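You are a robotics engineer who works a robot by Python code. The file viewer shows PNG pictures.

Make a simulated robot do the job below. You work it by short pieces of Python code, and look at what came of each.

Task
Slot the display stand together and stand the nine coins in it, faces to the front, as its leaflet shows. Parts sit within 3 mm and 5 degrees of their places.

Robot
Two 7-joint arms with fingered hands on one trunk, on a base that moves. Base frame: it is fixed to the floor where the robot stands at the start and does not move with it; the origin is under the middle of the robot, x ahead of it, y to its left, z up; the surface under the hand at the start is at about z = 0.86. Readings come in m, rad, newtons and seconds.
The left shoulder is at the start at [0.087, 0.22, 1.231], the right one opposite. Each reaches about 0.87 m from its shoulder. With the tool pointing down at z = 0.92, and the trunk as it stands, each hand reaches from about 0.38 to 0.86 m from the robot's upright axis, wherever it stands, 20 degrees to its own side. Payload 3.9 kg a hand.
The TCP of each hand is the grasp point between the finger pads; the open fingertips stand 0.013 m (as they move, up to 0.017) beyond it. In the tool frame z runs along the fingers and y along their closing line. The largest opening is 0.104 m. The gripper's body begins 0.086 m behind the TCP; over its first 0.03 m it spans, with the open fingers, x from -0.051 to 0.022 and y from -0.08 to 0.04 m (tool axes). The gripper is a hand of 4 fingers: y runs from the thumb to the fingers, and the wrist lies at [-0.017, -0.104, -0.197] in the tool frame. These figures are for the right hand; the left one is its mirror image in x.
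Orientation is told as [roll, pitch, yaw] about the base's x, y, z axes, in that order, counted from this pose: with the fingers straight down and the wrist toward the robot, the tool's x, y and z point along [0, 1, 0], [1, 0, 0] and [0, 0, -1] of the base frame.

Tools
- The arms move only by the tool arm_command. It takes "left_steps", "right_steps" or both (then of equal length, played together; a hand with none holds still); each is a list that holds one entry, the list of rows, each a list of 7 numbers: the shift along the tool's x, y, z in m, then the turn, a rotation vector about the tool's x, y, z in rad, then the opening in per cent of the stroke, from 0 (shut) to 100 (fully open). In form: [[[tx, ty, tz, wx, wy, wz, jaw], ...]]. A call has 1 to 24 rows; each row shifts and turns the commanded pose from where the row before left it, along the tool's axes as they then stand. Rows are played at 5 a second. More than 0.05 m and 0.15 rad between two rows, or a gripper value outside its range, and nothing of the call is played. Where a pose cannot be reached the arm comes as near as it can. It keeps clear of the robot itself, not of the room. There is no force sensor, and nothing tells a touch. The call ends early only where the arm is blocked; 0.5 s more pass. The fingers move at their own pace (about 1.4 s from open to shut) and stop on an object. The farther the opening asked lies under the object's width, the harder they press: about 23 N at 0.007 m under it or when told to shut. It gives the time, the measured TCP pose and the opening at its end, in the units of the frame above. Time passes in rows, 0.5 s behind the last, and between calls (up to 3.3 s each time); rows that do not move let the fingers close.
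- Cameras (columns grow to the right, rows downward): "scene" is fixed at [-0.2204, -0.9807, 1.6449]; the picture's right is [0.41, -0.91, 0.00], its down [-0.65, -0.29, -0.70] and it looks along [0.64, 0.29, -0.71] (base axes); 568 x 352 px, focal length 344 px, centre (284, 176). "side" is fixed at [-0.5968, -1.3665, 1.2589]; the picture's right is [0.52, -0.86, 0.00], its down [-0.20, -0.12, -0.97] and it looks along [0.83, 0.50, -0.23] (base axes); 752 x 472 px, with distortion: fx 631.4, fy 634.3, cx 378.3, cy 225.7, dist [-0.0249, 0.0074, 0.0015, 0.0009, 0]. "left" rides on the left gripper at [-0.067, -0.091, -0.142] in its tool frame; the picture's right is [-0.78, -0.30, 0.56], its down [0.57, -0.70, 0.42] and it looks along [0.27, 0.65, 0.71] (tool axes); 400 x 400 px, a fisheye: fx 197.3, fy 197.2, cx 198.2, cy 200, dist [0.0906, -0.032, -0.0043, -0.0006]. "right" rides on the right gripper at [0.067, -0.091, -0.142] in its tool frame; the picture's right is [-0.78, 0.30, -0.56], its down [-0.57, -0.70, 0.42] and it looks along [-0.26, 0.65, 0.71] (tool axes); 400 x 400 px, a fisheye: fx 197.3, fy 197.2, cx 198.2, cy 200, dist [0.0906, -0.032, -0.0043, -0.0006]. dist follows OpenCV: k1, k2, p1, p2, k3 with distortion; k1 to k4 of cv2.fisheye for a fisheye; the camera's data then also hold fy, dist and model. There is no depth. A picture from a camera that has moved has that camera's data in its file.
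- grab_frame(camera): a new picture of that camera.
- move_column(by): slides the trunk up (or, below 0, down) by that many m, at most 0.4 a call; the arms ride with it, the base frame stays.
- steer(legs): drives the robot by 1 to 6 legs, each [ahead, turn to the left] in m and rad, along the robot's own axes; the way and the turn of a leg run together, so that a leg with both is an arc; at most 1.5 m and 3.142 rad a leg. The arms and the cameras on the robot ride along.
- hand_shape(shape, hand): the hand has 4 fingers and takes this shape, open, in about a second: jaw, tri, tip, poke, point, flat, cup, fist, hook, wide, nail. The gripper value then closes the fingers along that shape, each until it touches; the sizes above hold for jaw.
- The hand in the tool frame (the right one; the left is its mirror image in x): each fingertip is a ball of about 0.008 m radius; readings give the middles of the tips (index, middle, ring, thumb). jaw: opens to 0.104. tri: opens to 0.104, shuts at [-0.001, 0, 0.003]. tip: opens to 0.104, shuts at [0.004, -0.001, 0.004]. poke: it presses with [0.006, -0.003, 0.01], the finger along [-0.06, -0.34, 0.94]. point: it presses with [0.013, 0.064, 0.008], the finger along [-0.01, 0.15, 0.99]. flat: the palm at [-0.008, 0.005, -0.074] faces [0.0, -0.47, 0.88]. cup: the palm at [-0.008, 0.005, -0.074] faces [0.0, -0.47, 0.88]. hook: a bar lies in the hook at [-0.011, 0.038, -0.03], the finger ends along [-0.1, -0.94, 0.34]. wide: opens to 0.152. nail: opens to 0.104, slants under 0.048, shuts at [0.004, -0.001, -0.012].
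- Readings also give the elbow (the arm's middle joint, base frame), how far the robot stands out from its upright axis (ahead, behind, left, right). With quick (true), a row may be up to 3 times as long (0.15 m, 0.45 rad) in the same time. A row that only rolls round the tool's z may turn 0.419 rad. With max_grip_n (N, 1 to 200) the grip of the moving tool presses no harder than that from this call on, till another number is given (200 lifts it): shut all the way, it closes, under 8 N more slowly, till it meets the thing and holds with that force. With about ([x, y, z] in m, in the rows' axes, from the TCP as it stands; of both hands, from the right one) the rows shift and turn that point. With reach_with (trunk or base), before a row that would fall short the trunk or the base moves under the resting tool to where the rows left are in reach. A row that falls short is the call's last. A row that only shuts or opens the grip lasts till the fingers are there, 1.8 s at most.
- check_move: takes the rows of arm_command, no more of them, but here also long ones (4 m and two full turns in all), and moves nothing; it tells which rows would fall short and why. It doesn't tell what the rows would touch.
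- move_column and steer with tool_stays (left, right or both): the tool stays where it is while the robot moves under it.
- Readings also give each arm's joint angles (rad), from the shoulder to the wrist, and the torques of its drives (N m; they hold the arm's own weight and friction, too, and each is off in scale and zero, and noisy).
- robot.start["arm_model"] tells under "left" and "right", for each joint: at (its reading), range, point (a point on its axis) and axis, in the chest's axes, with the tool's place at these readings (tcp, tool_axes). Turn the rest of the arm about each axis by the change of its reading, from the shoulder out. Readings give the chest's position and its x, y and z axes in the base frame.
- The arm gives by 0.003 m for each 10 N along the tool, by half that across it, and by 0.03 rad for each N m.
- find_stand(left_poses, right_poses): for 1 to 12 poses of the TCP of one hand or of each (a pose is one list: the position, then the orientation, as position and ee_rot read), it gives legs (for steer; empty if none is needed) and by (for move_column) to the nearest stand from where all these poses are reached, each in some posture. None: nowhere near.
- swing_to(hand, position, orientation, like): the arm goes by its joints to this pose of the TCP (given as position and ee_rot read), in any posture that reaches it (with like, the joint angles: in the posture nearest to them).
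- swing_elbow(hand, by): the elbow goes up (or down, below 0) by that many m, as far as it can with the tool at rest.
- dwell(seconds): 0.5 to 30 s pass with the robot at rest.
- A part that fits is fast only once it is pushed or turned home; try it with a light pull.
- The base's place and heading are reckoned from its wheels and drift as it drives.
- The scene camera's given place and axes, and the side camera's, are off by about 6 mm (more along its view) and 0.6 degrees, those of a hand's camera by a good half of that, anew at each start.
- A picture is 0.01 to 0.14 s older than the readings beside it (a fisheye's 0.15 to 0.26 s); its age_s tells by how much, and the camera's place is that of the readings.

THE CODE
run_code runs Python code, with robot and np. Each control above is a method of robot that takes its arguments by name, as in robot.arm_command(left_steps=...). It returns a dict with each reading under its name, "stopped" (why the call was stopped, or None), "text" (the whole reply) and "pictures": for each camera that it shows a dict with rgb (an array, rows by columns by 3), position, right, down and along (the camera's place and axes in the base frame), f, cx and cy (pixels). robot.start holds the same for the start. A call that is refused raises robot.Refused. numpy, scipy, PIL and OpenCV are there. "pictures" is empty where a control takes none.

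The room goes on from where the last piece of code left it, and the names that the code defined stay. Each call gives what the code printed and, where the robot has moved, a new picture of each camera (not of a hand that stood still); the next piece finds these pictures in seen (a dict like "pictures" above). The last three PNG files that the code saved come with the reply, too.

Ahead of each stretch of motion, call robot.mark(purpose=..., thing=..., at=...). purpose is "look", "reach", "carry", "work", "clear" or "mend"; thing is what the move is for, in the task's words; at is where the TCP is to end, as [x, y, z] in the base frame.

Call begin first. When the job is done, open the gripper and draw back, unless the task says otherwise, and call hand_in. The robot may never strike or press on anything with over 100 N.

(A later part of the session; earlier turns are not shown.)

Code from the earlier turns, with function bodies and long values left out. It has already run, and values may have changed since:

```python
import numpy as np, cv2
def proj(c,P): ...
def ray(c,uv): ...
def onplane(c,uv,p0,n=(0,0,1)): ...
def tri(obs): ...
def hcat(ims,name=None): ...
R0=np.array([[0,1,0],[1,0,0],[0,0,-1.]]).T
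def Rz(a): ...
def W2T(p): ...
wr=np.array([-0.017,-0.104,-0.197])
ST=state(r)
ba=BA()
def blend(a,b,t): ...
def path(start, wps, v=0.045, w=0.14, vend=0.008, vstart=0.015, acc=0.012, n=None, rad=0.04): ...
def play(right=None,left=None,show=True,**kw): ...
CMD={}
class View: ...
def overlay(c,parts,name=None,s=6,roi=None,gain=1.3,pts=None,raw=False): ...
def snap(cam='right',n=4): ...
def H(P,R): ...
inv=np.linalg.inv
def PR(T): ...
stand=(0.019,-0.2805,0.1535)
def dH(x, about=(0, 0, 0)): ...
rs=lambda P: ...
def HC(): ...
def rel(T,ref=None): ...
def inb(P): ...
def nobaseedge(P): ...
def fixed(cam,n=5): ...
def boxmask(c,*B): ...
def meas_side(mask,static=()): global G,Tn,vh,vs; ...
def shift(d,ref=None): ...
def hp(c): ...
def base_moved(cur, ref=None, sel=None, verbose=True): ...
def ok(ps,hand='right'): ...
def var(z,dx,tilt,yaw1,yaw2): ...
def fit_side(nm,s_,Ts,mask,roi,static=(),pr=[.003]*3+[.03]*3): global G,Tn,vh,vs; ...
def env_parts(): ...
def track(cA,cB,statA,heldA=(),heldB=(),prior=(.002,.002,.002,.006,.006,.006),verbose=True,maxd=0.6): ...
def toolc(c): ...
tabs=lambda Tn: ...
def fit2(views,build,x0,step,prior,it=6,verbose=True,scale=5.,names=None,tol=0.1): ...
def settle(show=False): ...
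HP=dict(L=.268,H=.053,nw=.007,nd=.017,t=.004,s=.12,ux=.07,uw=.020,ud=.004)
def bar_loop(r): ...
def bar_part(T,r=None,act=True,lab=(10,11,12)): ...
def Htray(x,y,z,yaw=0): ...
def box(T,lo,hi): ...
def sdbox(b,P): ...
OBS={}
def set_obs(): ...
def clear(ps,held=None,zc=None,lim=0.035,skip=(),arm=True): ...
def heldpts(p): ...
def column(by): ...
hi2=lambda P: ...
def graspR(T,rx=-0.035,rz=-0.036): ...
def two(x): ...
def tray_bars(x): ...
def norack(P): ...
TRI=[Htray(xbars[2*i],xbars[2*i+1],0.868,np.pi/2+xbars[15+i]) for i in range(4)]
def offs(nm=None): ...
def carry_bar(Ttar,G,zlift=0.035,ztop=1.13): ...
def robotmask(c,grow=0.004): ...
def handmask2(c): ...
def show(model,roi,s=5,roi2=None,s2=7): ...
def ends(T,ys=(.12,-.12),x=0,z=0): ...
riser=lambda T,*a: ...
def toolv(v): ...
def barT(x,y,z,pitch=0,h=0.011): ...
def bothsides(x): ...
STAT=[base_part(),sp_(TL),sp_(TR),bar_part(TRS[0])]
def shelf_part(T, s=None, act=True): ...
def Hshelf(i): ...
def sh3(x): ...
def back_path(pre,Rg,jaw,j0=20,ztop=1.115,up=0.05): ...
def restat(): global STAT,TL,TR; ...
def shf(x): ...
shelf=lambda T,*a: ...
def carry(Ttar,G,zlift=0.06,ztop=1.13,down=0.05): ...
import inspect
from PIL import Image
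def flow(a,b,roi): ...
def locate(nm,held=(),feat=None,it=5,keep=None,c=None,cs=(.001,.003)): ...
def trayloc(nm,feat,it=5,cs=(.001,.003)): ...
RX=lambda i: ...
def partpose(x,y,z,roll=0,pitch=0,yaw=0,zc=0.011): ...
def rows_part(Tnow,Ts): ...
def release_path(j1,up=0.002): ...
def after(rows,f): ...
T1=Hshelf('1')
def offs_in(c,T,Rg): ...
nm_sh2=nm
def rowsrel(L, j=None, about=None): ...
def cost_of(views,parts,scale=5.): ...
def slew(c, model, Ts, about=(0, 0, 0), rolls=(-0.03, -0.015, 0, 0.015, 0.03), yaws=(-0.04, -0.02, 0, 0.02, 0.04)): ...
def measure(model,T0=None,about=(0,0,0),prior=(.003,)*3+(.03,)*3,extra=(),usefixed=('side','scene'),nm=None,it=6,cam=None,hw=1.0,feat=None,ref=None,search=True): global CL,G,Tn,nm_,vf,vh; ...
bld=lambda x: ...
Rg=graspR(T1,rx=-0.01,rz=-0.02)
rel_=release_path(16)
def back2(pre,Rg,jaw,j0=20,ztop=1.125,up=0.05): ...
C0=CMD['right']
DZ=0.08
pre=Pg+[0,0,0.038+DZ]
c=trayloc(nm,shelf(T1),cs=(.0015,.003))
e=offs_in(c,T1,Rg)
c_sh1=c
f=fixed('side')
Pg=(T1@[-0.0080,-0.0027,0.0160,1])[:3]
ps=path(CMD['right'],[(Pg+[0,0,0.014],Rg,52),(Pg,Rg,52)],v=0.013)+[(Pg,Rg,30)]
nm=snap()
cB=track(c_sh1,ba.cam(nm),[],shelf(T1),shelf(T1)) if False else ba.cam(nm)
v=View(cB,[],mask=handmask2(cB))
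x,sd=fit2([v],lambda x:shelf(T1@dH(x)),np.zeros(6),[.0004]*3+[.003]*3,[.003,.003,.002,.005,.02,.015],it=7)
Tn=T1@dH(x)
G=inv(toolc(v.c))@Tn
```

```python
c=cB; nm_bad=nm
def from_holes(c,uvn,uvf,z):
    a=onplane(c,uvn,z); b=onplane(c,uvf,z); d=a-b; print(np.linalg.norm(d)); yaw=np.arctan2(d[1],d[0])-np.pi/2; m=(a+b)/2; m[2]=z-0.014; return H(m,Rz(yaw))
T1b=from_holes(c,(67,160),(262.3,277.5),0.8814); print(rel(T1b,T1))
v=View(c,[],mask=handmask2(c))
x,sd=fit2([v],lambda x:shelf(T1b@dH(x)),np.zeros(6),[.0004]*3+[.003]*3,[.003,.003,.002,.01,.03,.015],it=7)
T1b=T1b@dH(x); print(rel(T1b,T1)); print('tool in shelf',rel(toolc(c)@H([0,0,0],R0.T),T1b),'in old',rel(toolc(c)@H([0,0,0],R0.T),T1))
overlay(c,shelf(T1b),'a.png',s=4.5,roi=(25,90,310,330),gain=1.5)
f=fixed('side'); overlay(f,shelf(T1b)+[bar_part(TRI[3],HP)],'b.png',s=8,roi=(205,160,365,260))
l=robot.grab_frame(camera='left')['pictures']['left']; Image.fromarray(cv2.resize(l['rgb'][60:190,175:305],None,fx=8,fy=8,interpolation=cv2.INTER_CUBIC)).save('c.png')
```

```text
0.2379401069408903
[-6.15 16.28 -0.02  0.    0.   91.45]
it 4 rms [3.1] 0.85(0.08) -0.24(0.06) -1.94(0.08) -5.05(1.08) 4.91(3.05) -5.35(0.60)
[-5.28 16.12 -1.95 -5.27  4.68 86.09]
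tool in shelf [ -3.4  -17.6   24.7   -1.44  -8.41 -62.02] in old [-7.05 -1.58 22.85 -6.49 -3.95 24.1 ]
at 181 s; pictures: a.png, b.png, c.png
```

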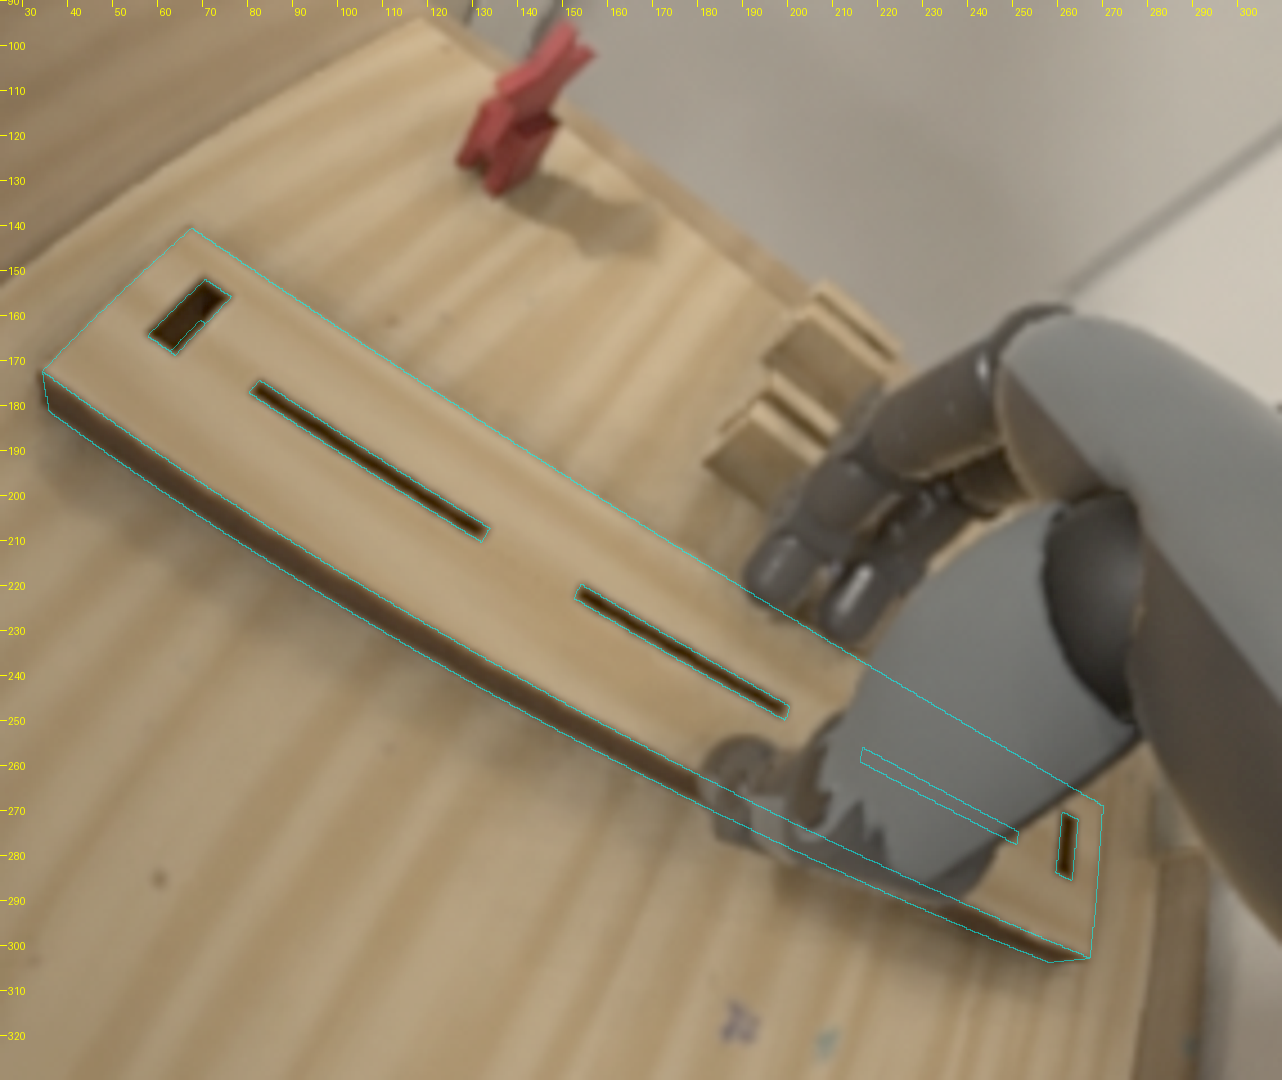

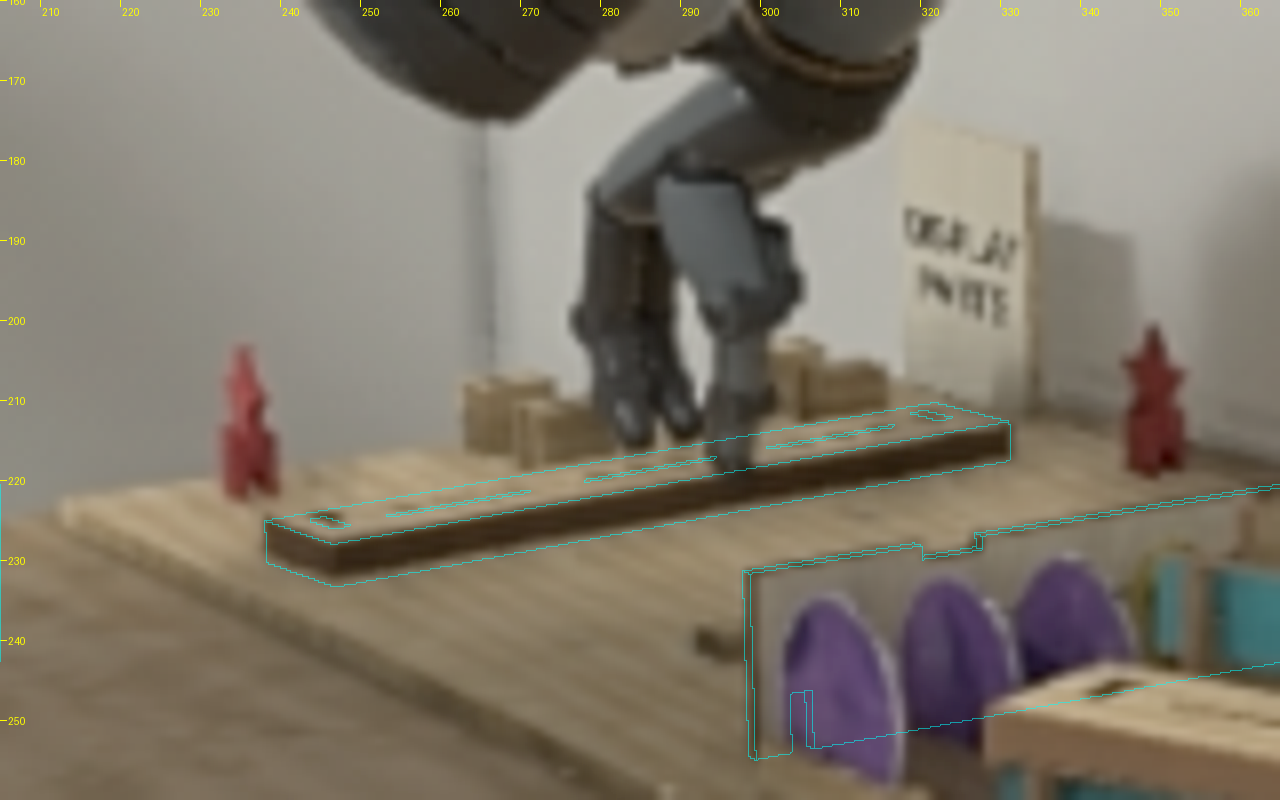

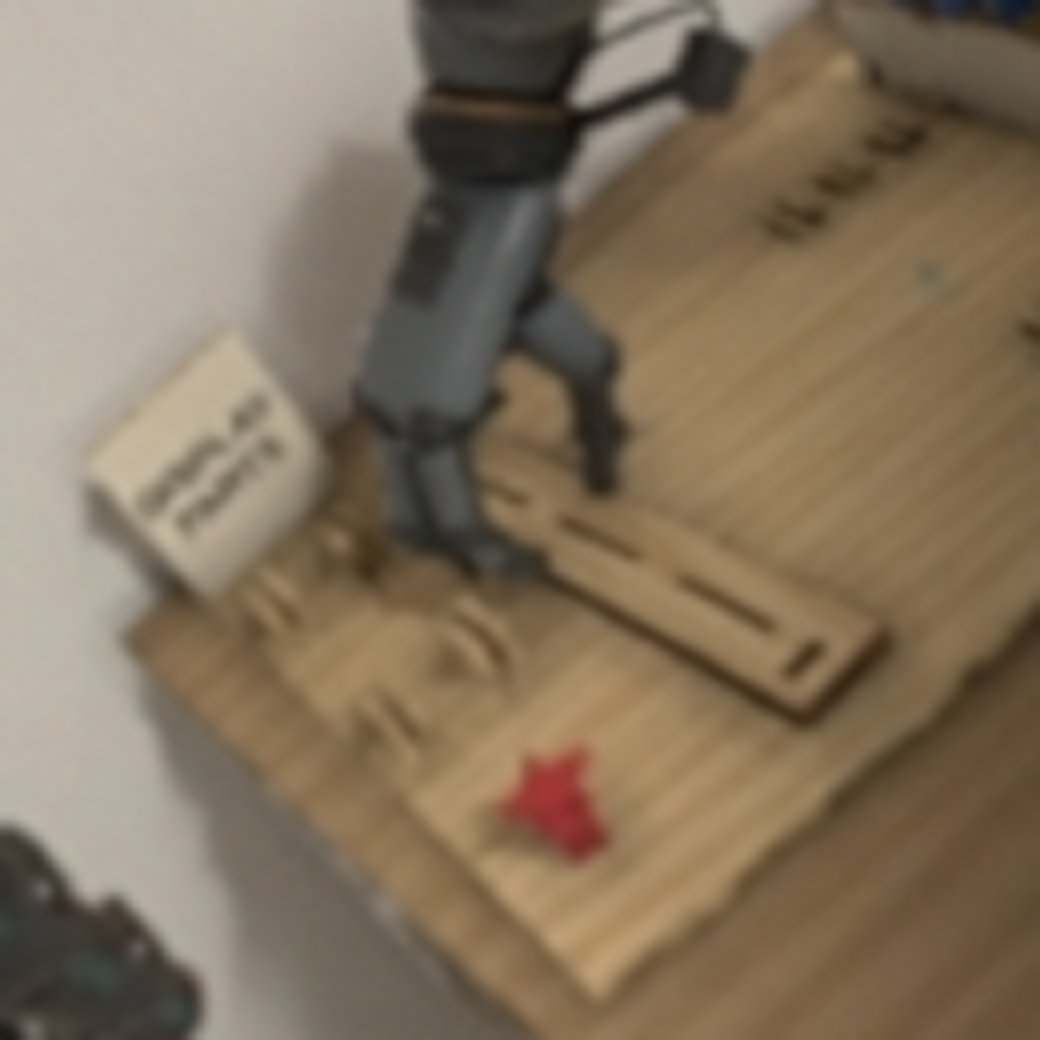

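```python
Pm=T1b[:3,3].copy(); Pm[2]=T1[2,3]; T1b=H(Pm,Rz(np.arctan2(T1b[1,0],T1b[0,0])))
Rg=graspR(T1b,rx=-0.01,rz=-0.02); Pg=(T1b@[-0.0075,-0.002,0.0160,1])[:3]
P,R,j=CMD['right']
ps=[(P+[0,0,0.011],R,30),(P+(Pg-P)*0.3+[0,0,0.018],blend((P,R,0),(Pg,Rg,0),.3)[1],46),(P+(Pg-P)*0.8+[0,0,0.019],blend((P,R,0),(Pg,Rg,0),.8)[1],54),(Pg+[0,0,0.016],Rg,54)]
robot.mark(purpose="mend",thing="third shelf",at=Pg.tolist())
play(right=ps); settle()
THUMB=(160,255,215,305)
nm=snap(); c=ba.cam(nm); v=View(c,[],mask=handmask2(c))
x,sd=fit2([v],lambda x:shelf(T1b@dH(x)),np.zeros(6),[.0004]*3+[.003]*3,[.003,.003,.002,.005,.005,.015],it=7)
T1c=T1b@dH(x); e=offs_in(c,T1c,Rg); print(e*1e3)
overlay(c,shelf(T1c),'a.png',s=4.5,roi=(25,90,310,330),gain=1.5)
```

```text
right t 182.6 pos [ 0.7104 -0.2894  0.8995] rpy [-0.001, -0.005, 1.27] w 0.0544 | off mm [-1.8  2.   0.1] mrad [-5.   0.7  1.3]
   q [0.792, 0.436, -0.527, 1.129, 1.162, -1.152, -0.737] elbow [0.3695, -0.5287, 1.1094] chest 1.2759 tau [25.13, 3.9, 7.79, 4.64, -0.28, 0.46, 0.13]
   tips [[0.0096, 0.0352, 0.0039], [-0.0113, 0.0358, 0.0039], [-0.0296, -0.0069, -0.0537], [-0.0001, -0.0371, 0.0035]]
it 7 rms [3.7] -2.24(0.19) 0.35(0.16) 4.69(0.24) 8.12(2.94) -14.72(4.22) -4.51(1.64)
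tool in part frame: seen [-2.77  1.16 26.96 -0.13  4.04  0.87]  cmd [-4.84 -2.15 27.4   0.   -0.    0.  ]
[ 2.0732  3.3055 -0.4469]
at 183 s; pictures: scene, right, side, a.png
```

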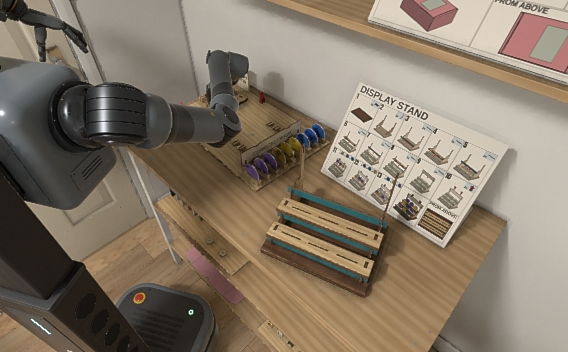

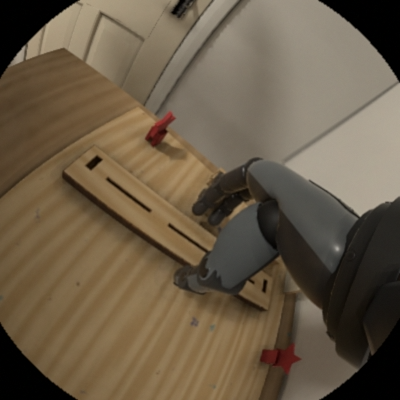

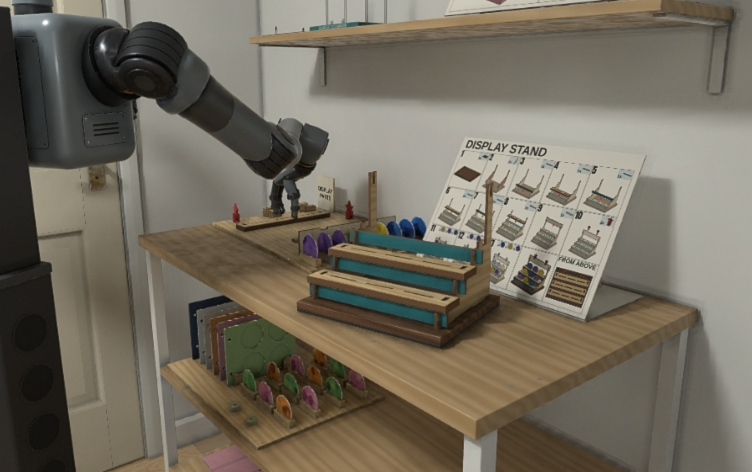

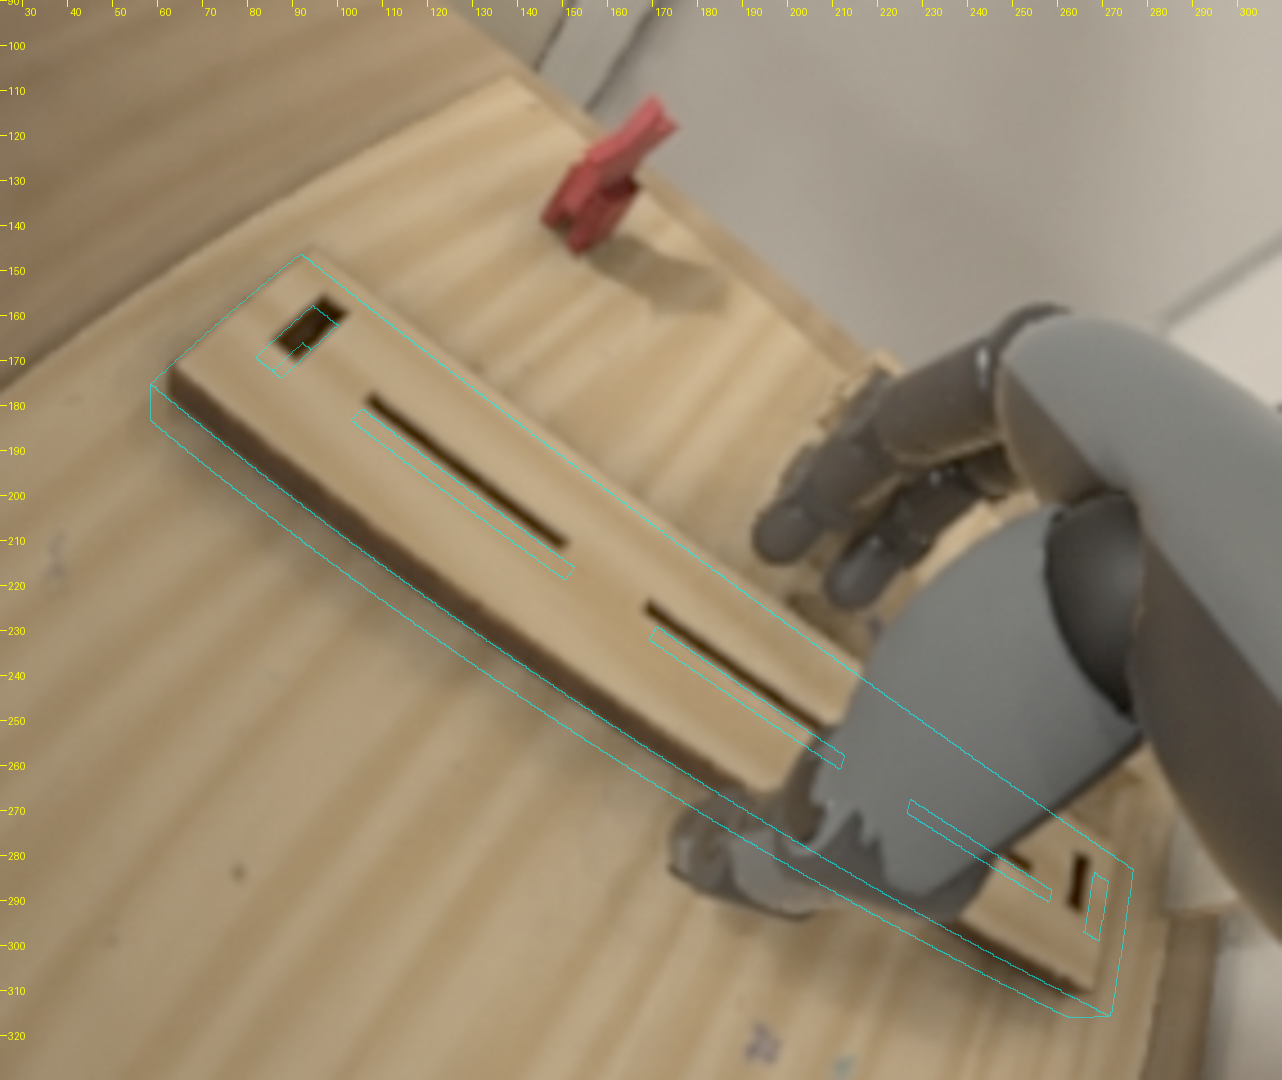

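```python
T1c=from_holes(c,(94,163.2),(264.5,286),0.8805); print(rel(T1c,T1b))
v=View(c,[],mask=handmask2(c))
x,sd=fit2([v],lambda x:shelf(T1c@dH(x)),np.zeros(6),[.0004]*3+[.003]*3,[.003,.003,.002,.005,.005,.015],it=7)
T1c=T1c@dH(x); print(rel(T1c,T1b),rel(T1c,T1)); e=offs_in(c,T1c,Rg); print(e*1e3)
overlay(c,shelf(T1c),'a.png',s=4.5,roi=(25,90,310,330),gain=1.5)
```

```text
0.23797935779922125
[  4.87   3.13  -0.92   0.     0.   -13.12]
it 4 rms [3.1] 1.03(0.08) -0.36(0.07) -1.04(0.09) -3.23(1.20) -3.52(2.28) -3.78(0.72)
[  5.9    2.75  -1.96  -3.25  -3.5  -16.89] [ 0.36 19.36 -1.96 -3.1  -3.64 69.19]
tool in part frame: seen [-11.16  -1.75  33.6   -0.19   4.03   0.91]  cmd [-13.19  -5.09  33.99  -0.     0.    -0.  ]
[ 2.0369  3.3356 -0.3859]
at 183 s; pictures: a.png
```

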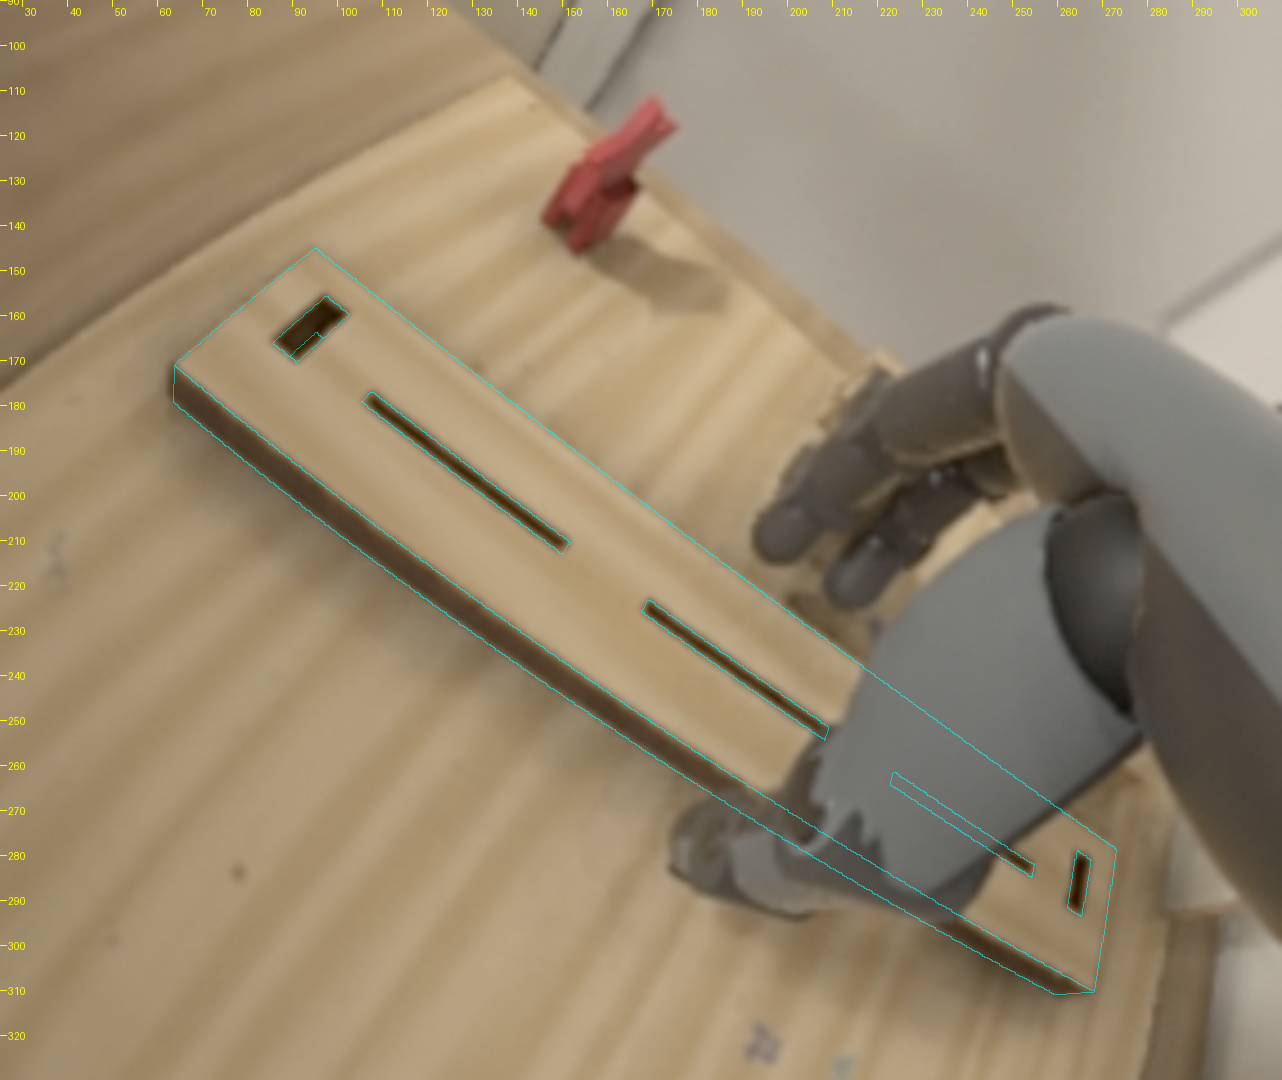

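```python
T1d=H(T1c[:3,3],Rz(np.arctan2(T1c[1,0],T1c[0,0]))); Rg=graspR(T1d,rx=-0.01,rz=-0.02)
P,R,j=CMD['right']; B=T1d[:3,:3]
ps=[(P+B@np.array([5.2,2,-2.5])*1e-3,Rg,52),(P+B@np.array([5.2,2,-10])*1e-3,Rg,52),(P+B@np.array([5.2,2,-17.2])*1e-3,Rg,52)]
robot.mark(purpose="reach",thing="third shelf",at=ps[-1][0].tolist())
play(right=ps); settle()
nm=snap(); c=ba.cam(nm); v=View(c,[],mask=handmask2(c))
x,sd=fit2([v],lambda x:shelf(T1c@dH(x)),np.zeros(6),[.0004]*3+[.003]*3,[.003,.003,.002,.005,.005,.015],it=7)
T1e=T1c@dH(x); e=offs_in(c,T1e,Rg); print(e*1e3)
overlay(c,shelf(T1e),'a.png',s=4.5,roi=(25,90,310,330),gain=1.5)
```

```text
right t 184.2 pos [ 0.7094 -0.2816  0.8924] rpy [-0.011, -0.034, 1.256] w 0.0548 | off mm [-2.7  4.3 10.2] mrad [ 19.4 -17.7   3.9]
   q [0.784, 0.415, -0.527, 1.108, 1.154, -1.107, -0.742] elbow [0.3633, -0.5238, 1.1087] chest 1.2743 tau [12.83, 3.43, 2.12, 1.44, -0.84, -0.18, 0.08]
   tips [[0.0096, 0.0352, 0.0039], [-0.0109, 0.0335, 0.003], [-0.0296, -0.0069, -0.0537], [-0.0006, -0.0358, 0.0029]]
it 3 rms [3.0] -0.85(0.08) -0.60(0.05) 1.34(0.08) -0.15(1.01) -0.83(2.21) -1.09(0.63)
tool in part frame: seen [ -4.12   1.06  26.96 -11.47 -27.01   0.52]  cmd [-7.19 -2.44 15.44  0.    0.    0.  ]
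[ 3.074   3.5017 11.5153]
at 185 s; pictures: scene, right, left, side, a.png
```

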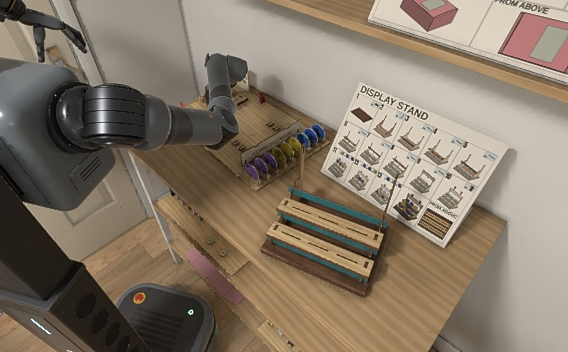

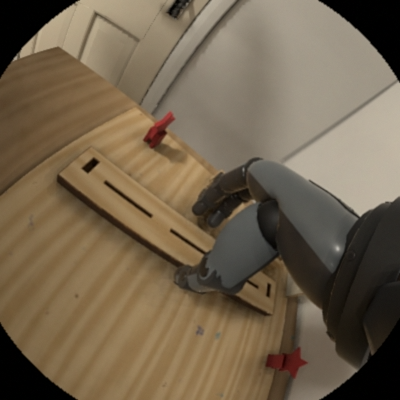

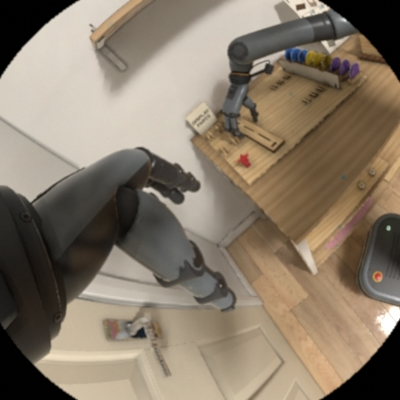

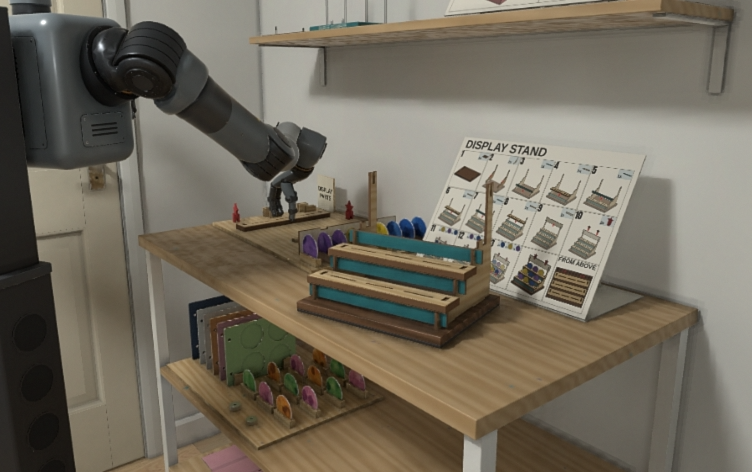

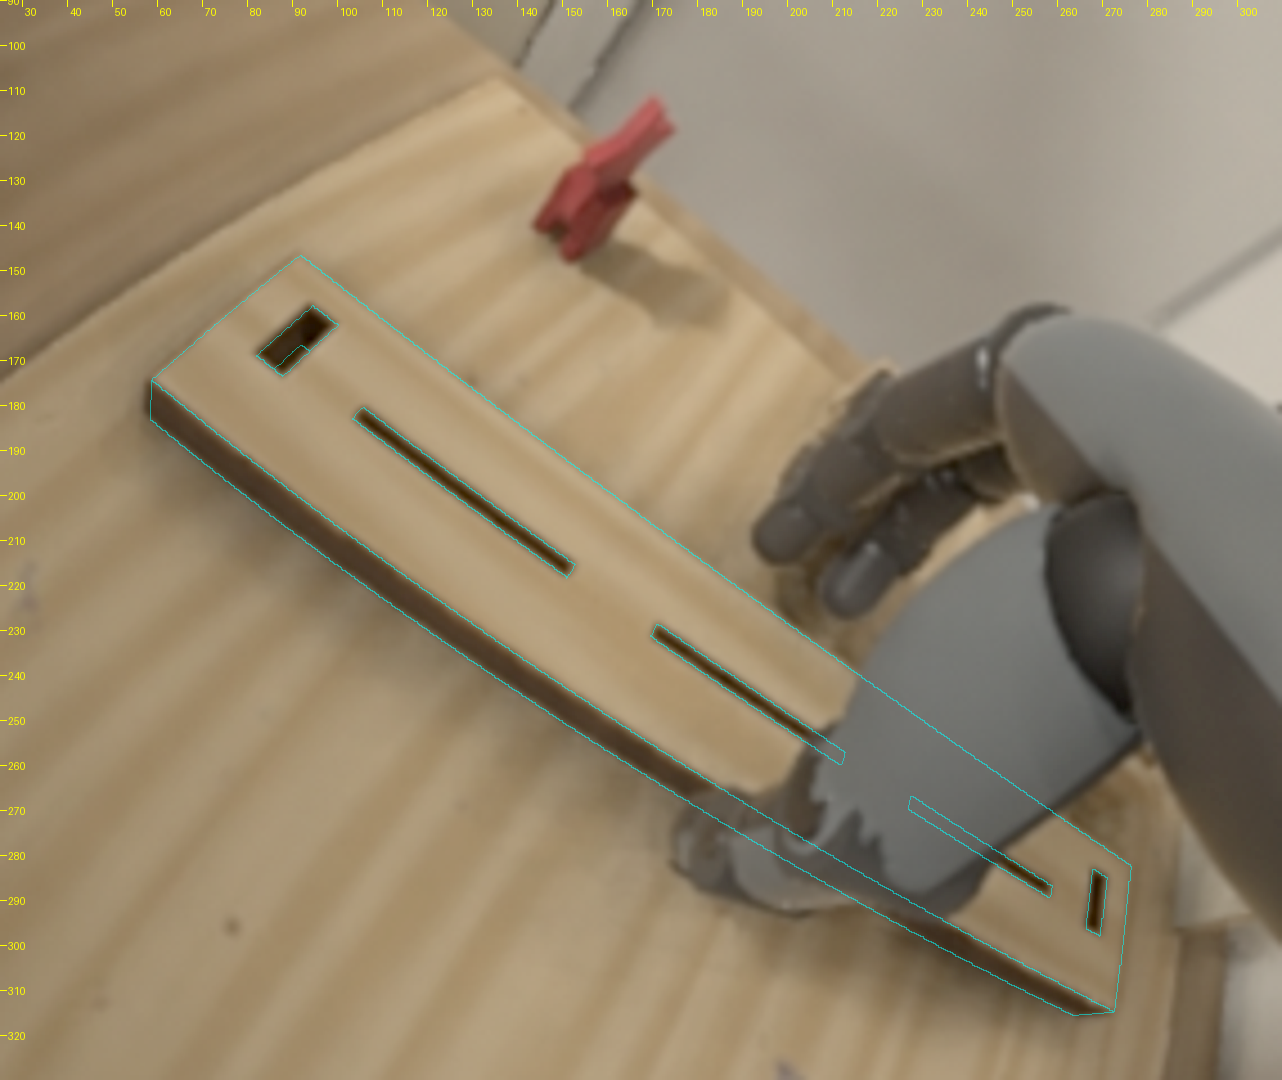

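```python
cs_=[c_sh1,ba.cam(nm_bad),ba.cam('r%d'%(int(nm_sh2[1:])+1)),ba.cam(nm_sh2)]
rois=[(160,160,220,230),(170,140,230,210),(195,120,255,190),(180,135,240,205)]
hcat([overlay(cc,[],s=8,roi=r,gain=1.5) for cc,r in zip(cs_[:3],rois[:3])],'a.png')
f=fixed('side'); overlay(f,shelf(T1e),'b.png',s=14,roi=(250,180,330,235))
l=robot.grab_frame(camera='left')['pictures']['left']; Image.fromarray(cv2.resize(l['rgb'][85:175,200:290],None,fx=12,fy=12,interpolation=cv2.INTER_CUBIC)).save('c.png')
```

```text
at 185 s; pictures: a.png, b.png, c.png
```

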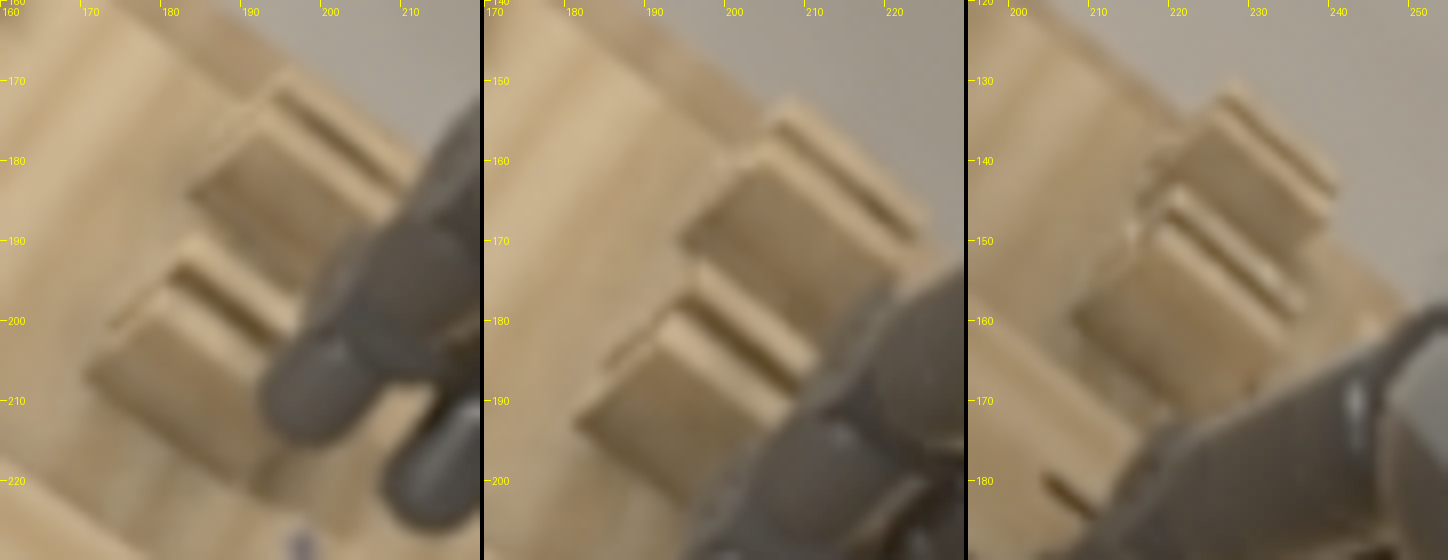

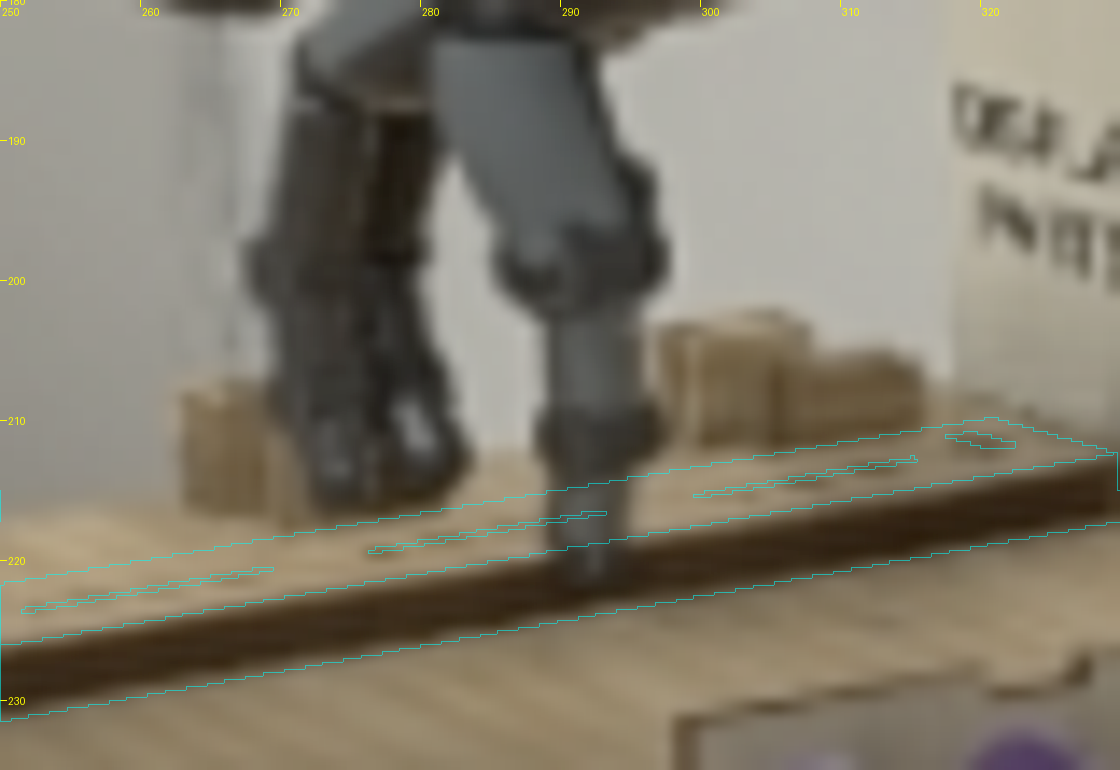

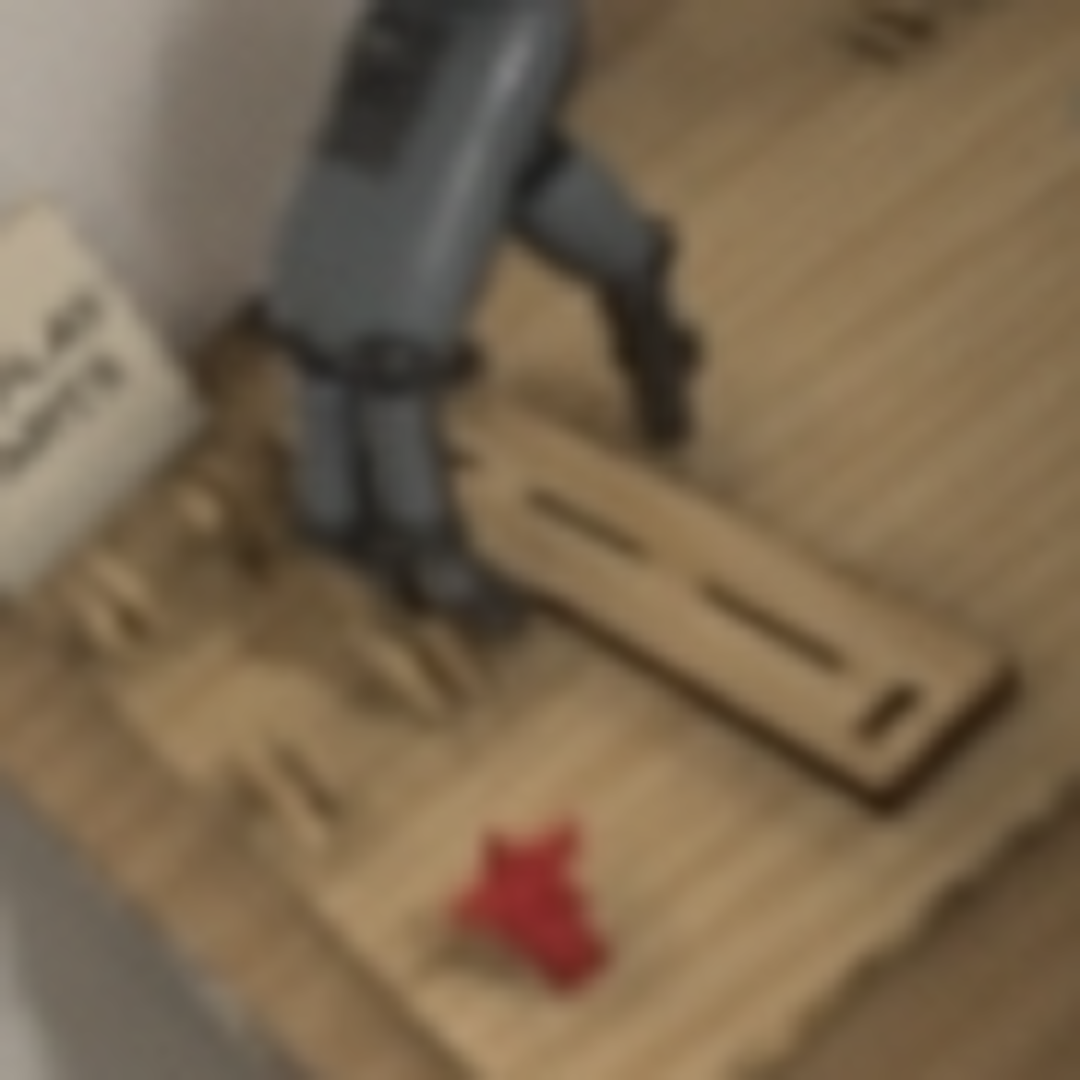

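```python
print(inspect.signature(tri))
def tri2(obs):
    A=np.zeros((3,3)); b=np.zeros(3)
    for c,uv in obs:
        d=ray(c,np.array([uv],float))[0]; d/=np.linalg.norm(d); M=np.eye(3)-np.outer(d,d); A+=M; b+=M@c['position']
    X=np.linalg.solve(A,b); return X,[np.round(proj(c,X)-np.array(uv),1).tolist() for c,uv in obs]
for name,o in dict(bot=[(170.2,206.8),(181,193),(207.5,159.8)],top=[(179,198.3),(192,182),(217.3,150.2)]).items():
    X,r=tri2(list(zip(cs_[:3],o))); print(name,np.round(W2T(X)*1e3,1),r, [np.round(W2T(onplane(cc,uv,0.8675))*1e3,1).tolist() for cc,uv in zip(cs_,o)])
print('right top',np.round(W2T(onplane(cs_[2],(234,163),0.8675+0.024))*1e3,1))
P,R=PR(toolc(c)); print('tips in tray',[np.round(W2T(P+R@np.array(t))*1e3,1).tolist() for t in ST['right_fingertips']])
print(rel(T1e,Htray(0,0,0)))
```

```text
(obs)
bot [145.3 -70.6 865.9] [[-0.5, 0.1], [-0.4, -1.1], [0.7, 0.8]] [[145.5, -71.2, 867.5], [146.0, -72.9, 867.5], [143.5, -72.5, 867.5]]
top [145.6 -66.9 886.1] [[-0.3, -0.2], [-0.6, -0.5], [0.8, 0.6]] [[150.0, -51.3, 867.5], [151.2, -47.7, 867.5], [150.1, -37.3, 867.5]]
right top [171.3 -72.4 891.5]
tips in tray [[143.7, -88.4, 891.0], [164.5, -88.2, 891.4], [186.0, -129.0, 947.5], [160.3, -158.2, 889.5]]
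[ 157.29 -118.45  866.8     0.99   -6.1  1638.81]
at 185 s; pictures: none, as the robot has not moved
```

```python
B=T1d[:3,:3]; o=T1e[:3,3]
pts=[(-7.5,1,27),(-11,1,22.8),(-15,1,22.2),(-19.5,1,22),(-17.5,1,19.5),(-16.5,1,16.5)]
ps=[(o+B@(np.array(p)-[2.0,3.3,0.0])*1e-3,Rg,52) for p in pts]
print([np.round((p[0]-CMD['right'][0])*1e3,1).tolist() for p in ps])
robot.mark(purpose="mend",thing="third shelf",at=ps[-1][0].tolist())
play(right=ps); settle()
nm=snap(); c=ba.cam(nm)
overlay(c,shelf(T1e@dH([-0.008,0,0,0,0,0])),'a.png',s=4.5,roi=(25,90,310,330),gain=1.5)
```

```text
[[-0.8, -2.1, 11.6], [-2.0, -5.4, 7.4], [-3.3, -9.2, 6.8], [-4.8, -13.4, 6.6], [-4.1, -11.5, 4.1], [-3.8, -10.6, 1.1]]
right t 186.4 pos [ 0.7055 -0.2942  0.8834] rpy [0.0, -0.006, 1.253] w 0.0534 | off mm [-2.8  2.2  0.1] mrad [-3.7  1.4  1.2]
   q [0.759, 0.433, -0.529, 1.133, 1.147, -1.126, -0.733] elbow [0.3593, -0.5283, 1.1065] chest 1.2767 tau [24.76, 5.18, 7.55, 4.74, -0.47, 0.44, 0.16]
   tips [[0.0101, 0.0347, 0.0035], [-0.0111, 0.0336, 0.0037], [-0.0296, -0.0069, -0.0537], [-0.0006, -0.0358, 0.0029]]
at 187 s; pictures: scene, right, left, side, a.png
```

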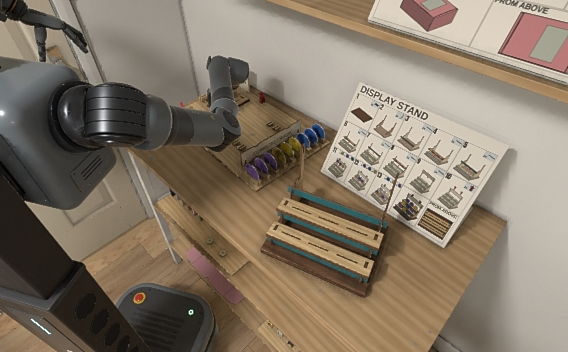

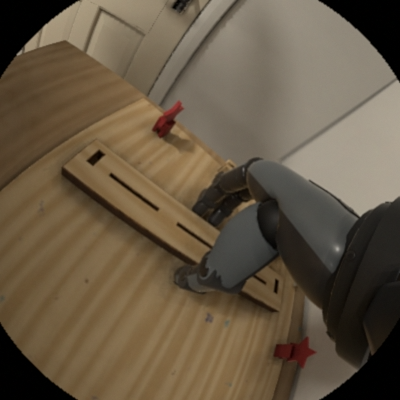

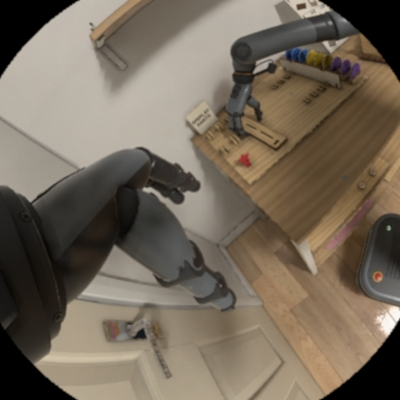

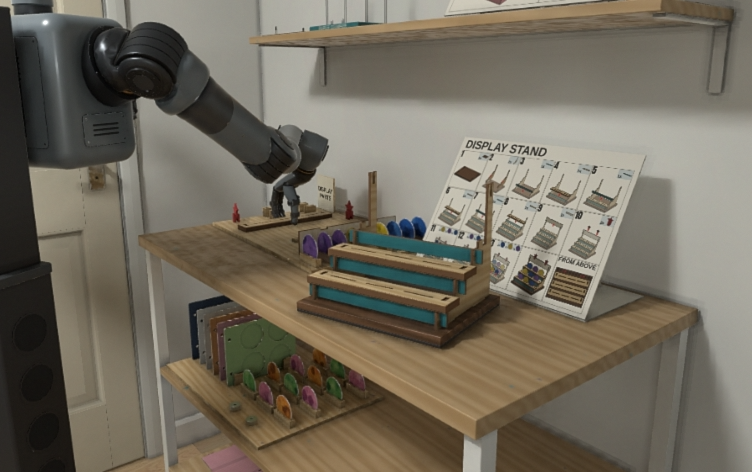

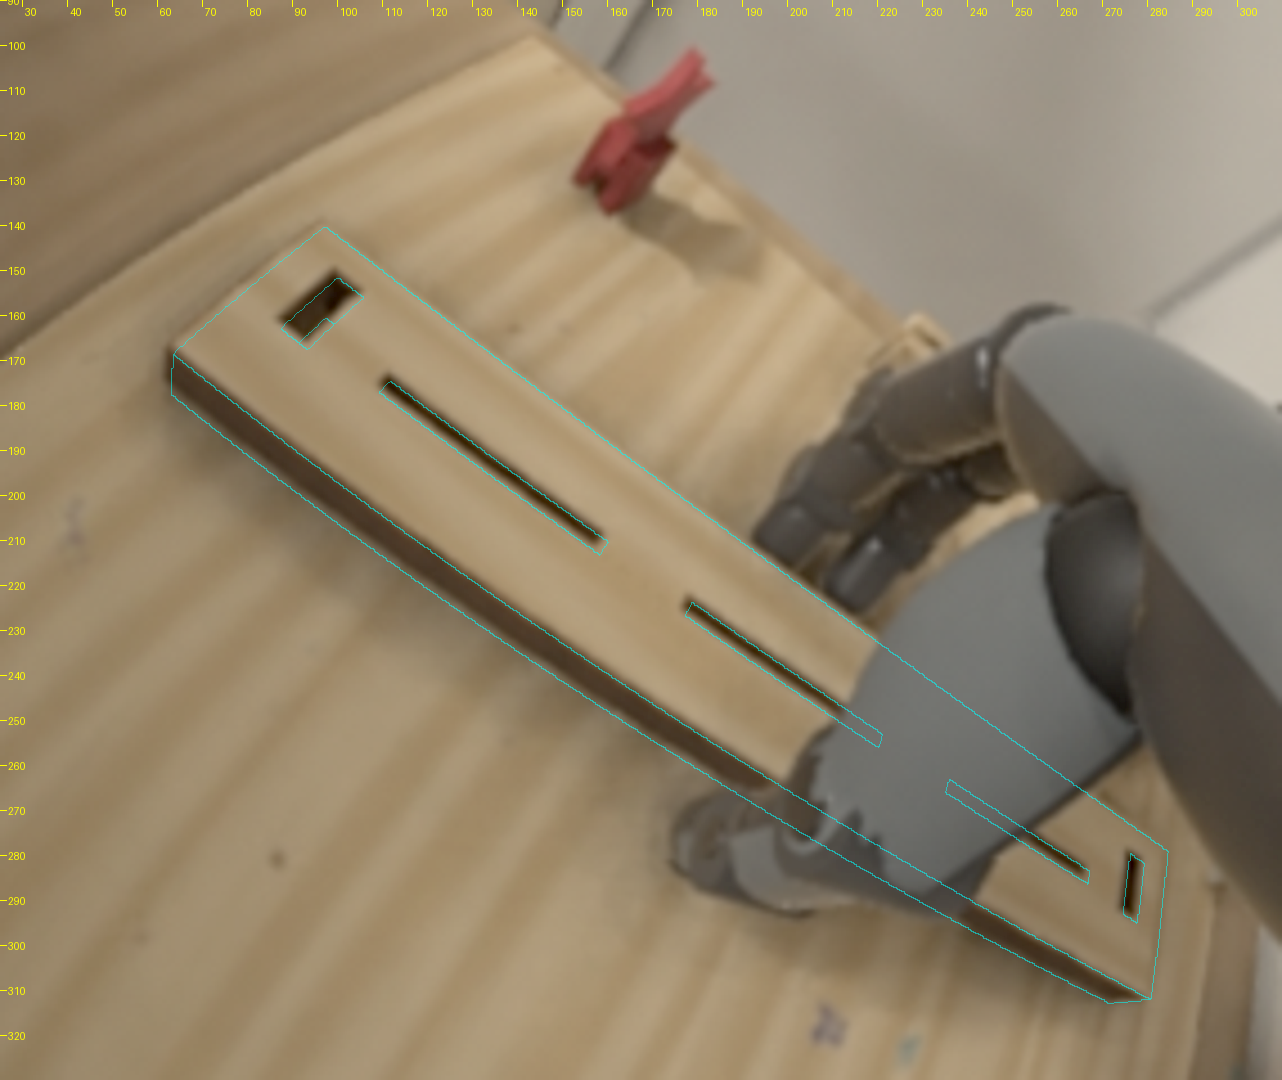

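```python
T1f=T1e@dH([-0.0075,0.001,0,0,0,0]); v=View(c,[],mask=handmask2(c))
x,sd=fit2([v],lambda x:shelf(T1f@dH(x)),np.zeros(6),[.0004]*3+[.003]*3,[.003,.003,.002,.005,.005,.015],it=6)
T1f=T1f@dH(x); e=offs_in(c,T1f,Rg); s_=(inv(T1f)@toolc(c))[:3,3]
assert 0.0148<s_[2]<0.0178
Pg=shift([0.5,0,-(s_[2]-0.0158)*1e3],T1d[:3,:3])
robot.mark(purpose="reach",thing="third shelf",at=Pg.tolist())
play(right=[(Pg,Rg,52),(Pg,Rg,30)]); settle()
THUMB=(168,255,215,296)
nm=snap(); c=ba.cam(nm); v=View(c,[],mask=handmask2(c)); T1g=T1f@dH([-0.002,0,0,0,0,0])
x,sd=fit2([v],lambda x:shelf(T1g@dH(x)),np.zeros(6),[.0004]*3+[.003]*3,[.003,.003,.002,.005,.02,.015],it=7)
Tn=T1g@dH(x); G=inv(toolc(v.c))@Tn; print(np.round(G,4))
overlay(v.c,shelf(Tn),'a.png',s=5,roi=(45,100,300,330),gain=1.5)
```

```text
it 4 rms [3.0] 0.44(0.08) 0.36(0.05) -0.17(0.08) -1.59(0.95) -0.87(2.17) -3.01(0.62)
tool in part frame: seen [-8.03  1.56 17.85 -0.95  3.91  0.5 ]  cmd [-11.34  -3.79  16.75  -0.    -0.     0.  ]
Traceback (most recent call last):
  File "code132", line 4, in <module>
    assert 0.0148<s_[2]<0.0178
           ^^^^^^^^^^^^^^^^^^^
AssertionError
at 187 s; pictures: none, as the robot has not moved
```

```python
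Pg=shift([0.3,-0.5,-2.2],T1d[:3,:3])
robot.mark(purpose="reach",thing="third shelf",at=Pg.tolist())
play(right=[(Pg,Rg,52),(Pg,Rg,52),(Pg,Rg,30)]); settle()
THUMB=(168,255,215,296)
nm=snap(); c=ba.cam(nm); v=View(c,[],mask=handmask2(c)); T1g=T1f@dH([-0.002,0,0,0,0,0])
x,sd=fit2([v],lambda x:shelf(T1g@dH(x)),np.zeros(6),[.0004]*3+[.003]*3,[.003,.003,.002,.005,.02,.015],it=7)
Tn=T1g@dH(x); G=inv(toolc(v.c))@Tn; print(np.round(G,4))
overlay(v.c,shelf(Tn),'a.png',s=5,roi=(45,100,300,330),gain=1.5)
```

```text
right t 188.7 pos [ 0.7065 -0.2925  0.8823] rpy [-0.001, -0.006, 1.253] w 0.0393 | off mm [-2.3  3.8  1.2] mrad [-4.   0.5  1.2]
   q [0.764, 0.428, -0.531, 1.122, 1.147, -1.121, -0.737] elbow [0.3657, -0.5255, 1.1011] chest 1.2767 tau [23.85, 4.27, 7.32, 4.66, -0.5, 0.43, 0.14]
   tips [[0.009, 0.0293, 0.0043], [-0.0114, 0.0275, 0.0019], [-0.03, -0.0068, -0.0619], [0.0001, -0.0281, 0.0036]]
it 4 rms [2.9] 1.12(0.08) 0.32(0.05) -0.44(0.08) 1.80(0.91) 2.08(2.88) 4.74(0.58)
[[-0.0215  0.9998  0.0031 -0.0017]
 [ 0.9998  0.0214  0.0035  0.0051]
 [ 0.0034  0.0032 -1.      0.0161]
 [ 0.      0.      0.      1.    ]]
at 189 s; pictures: scene, right, side, a.png
```

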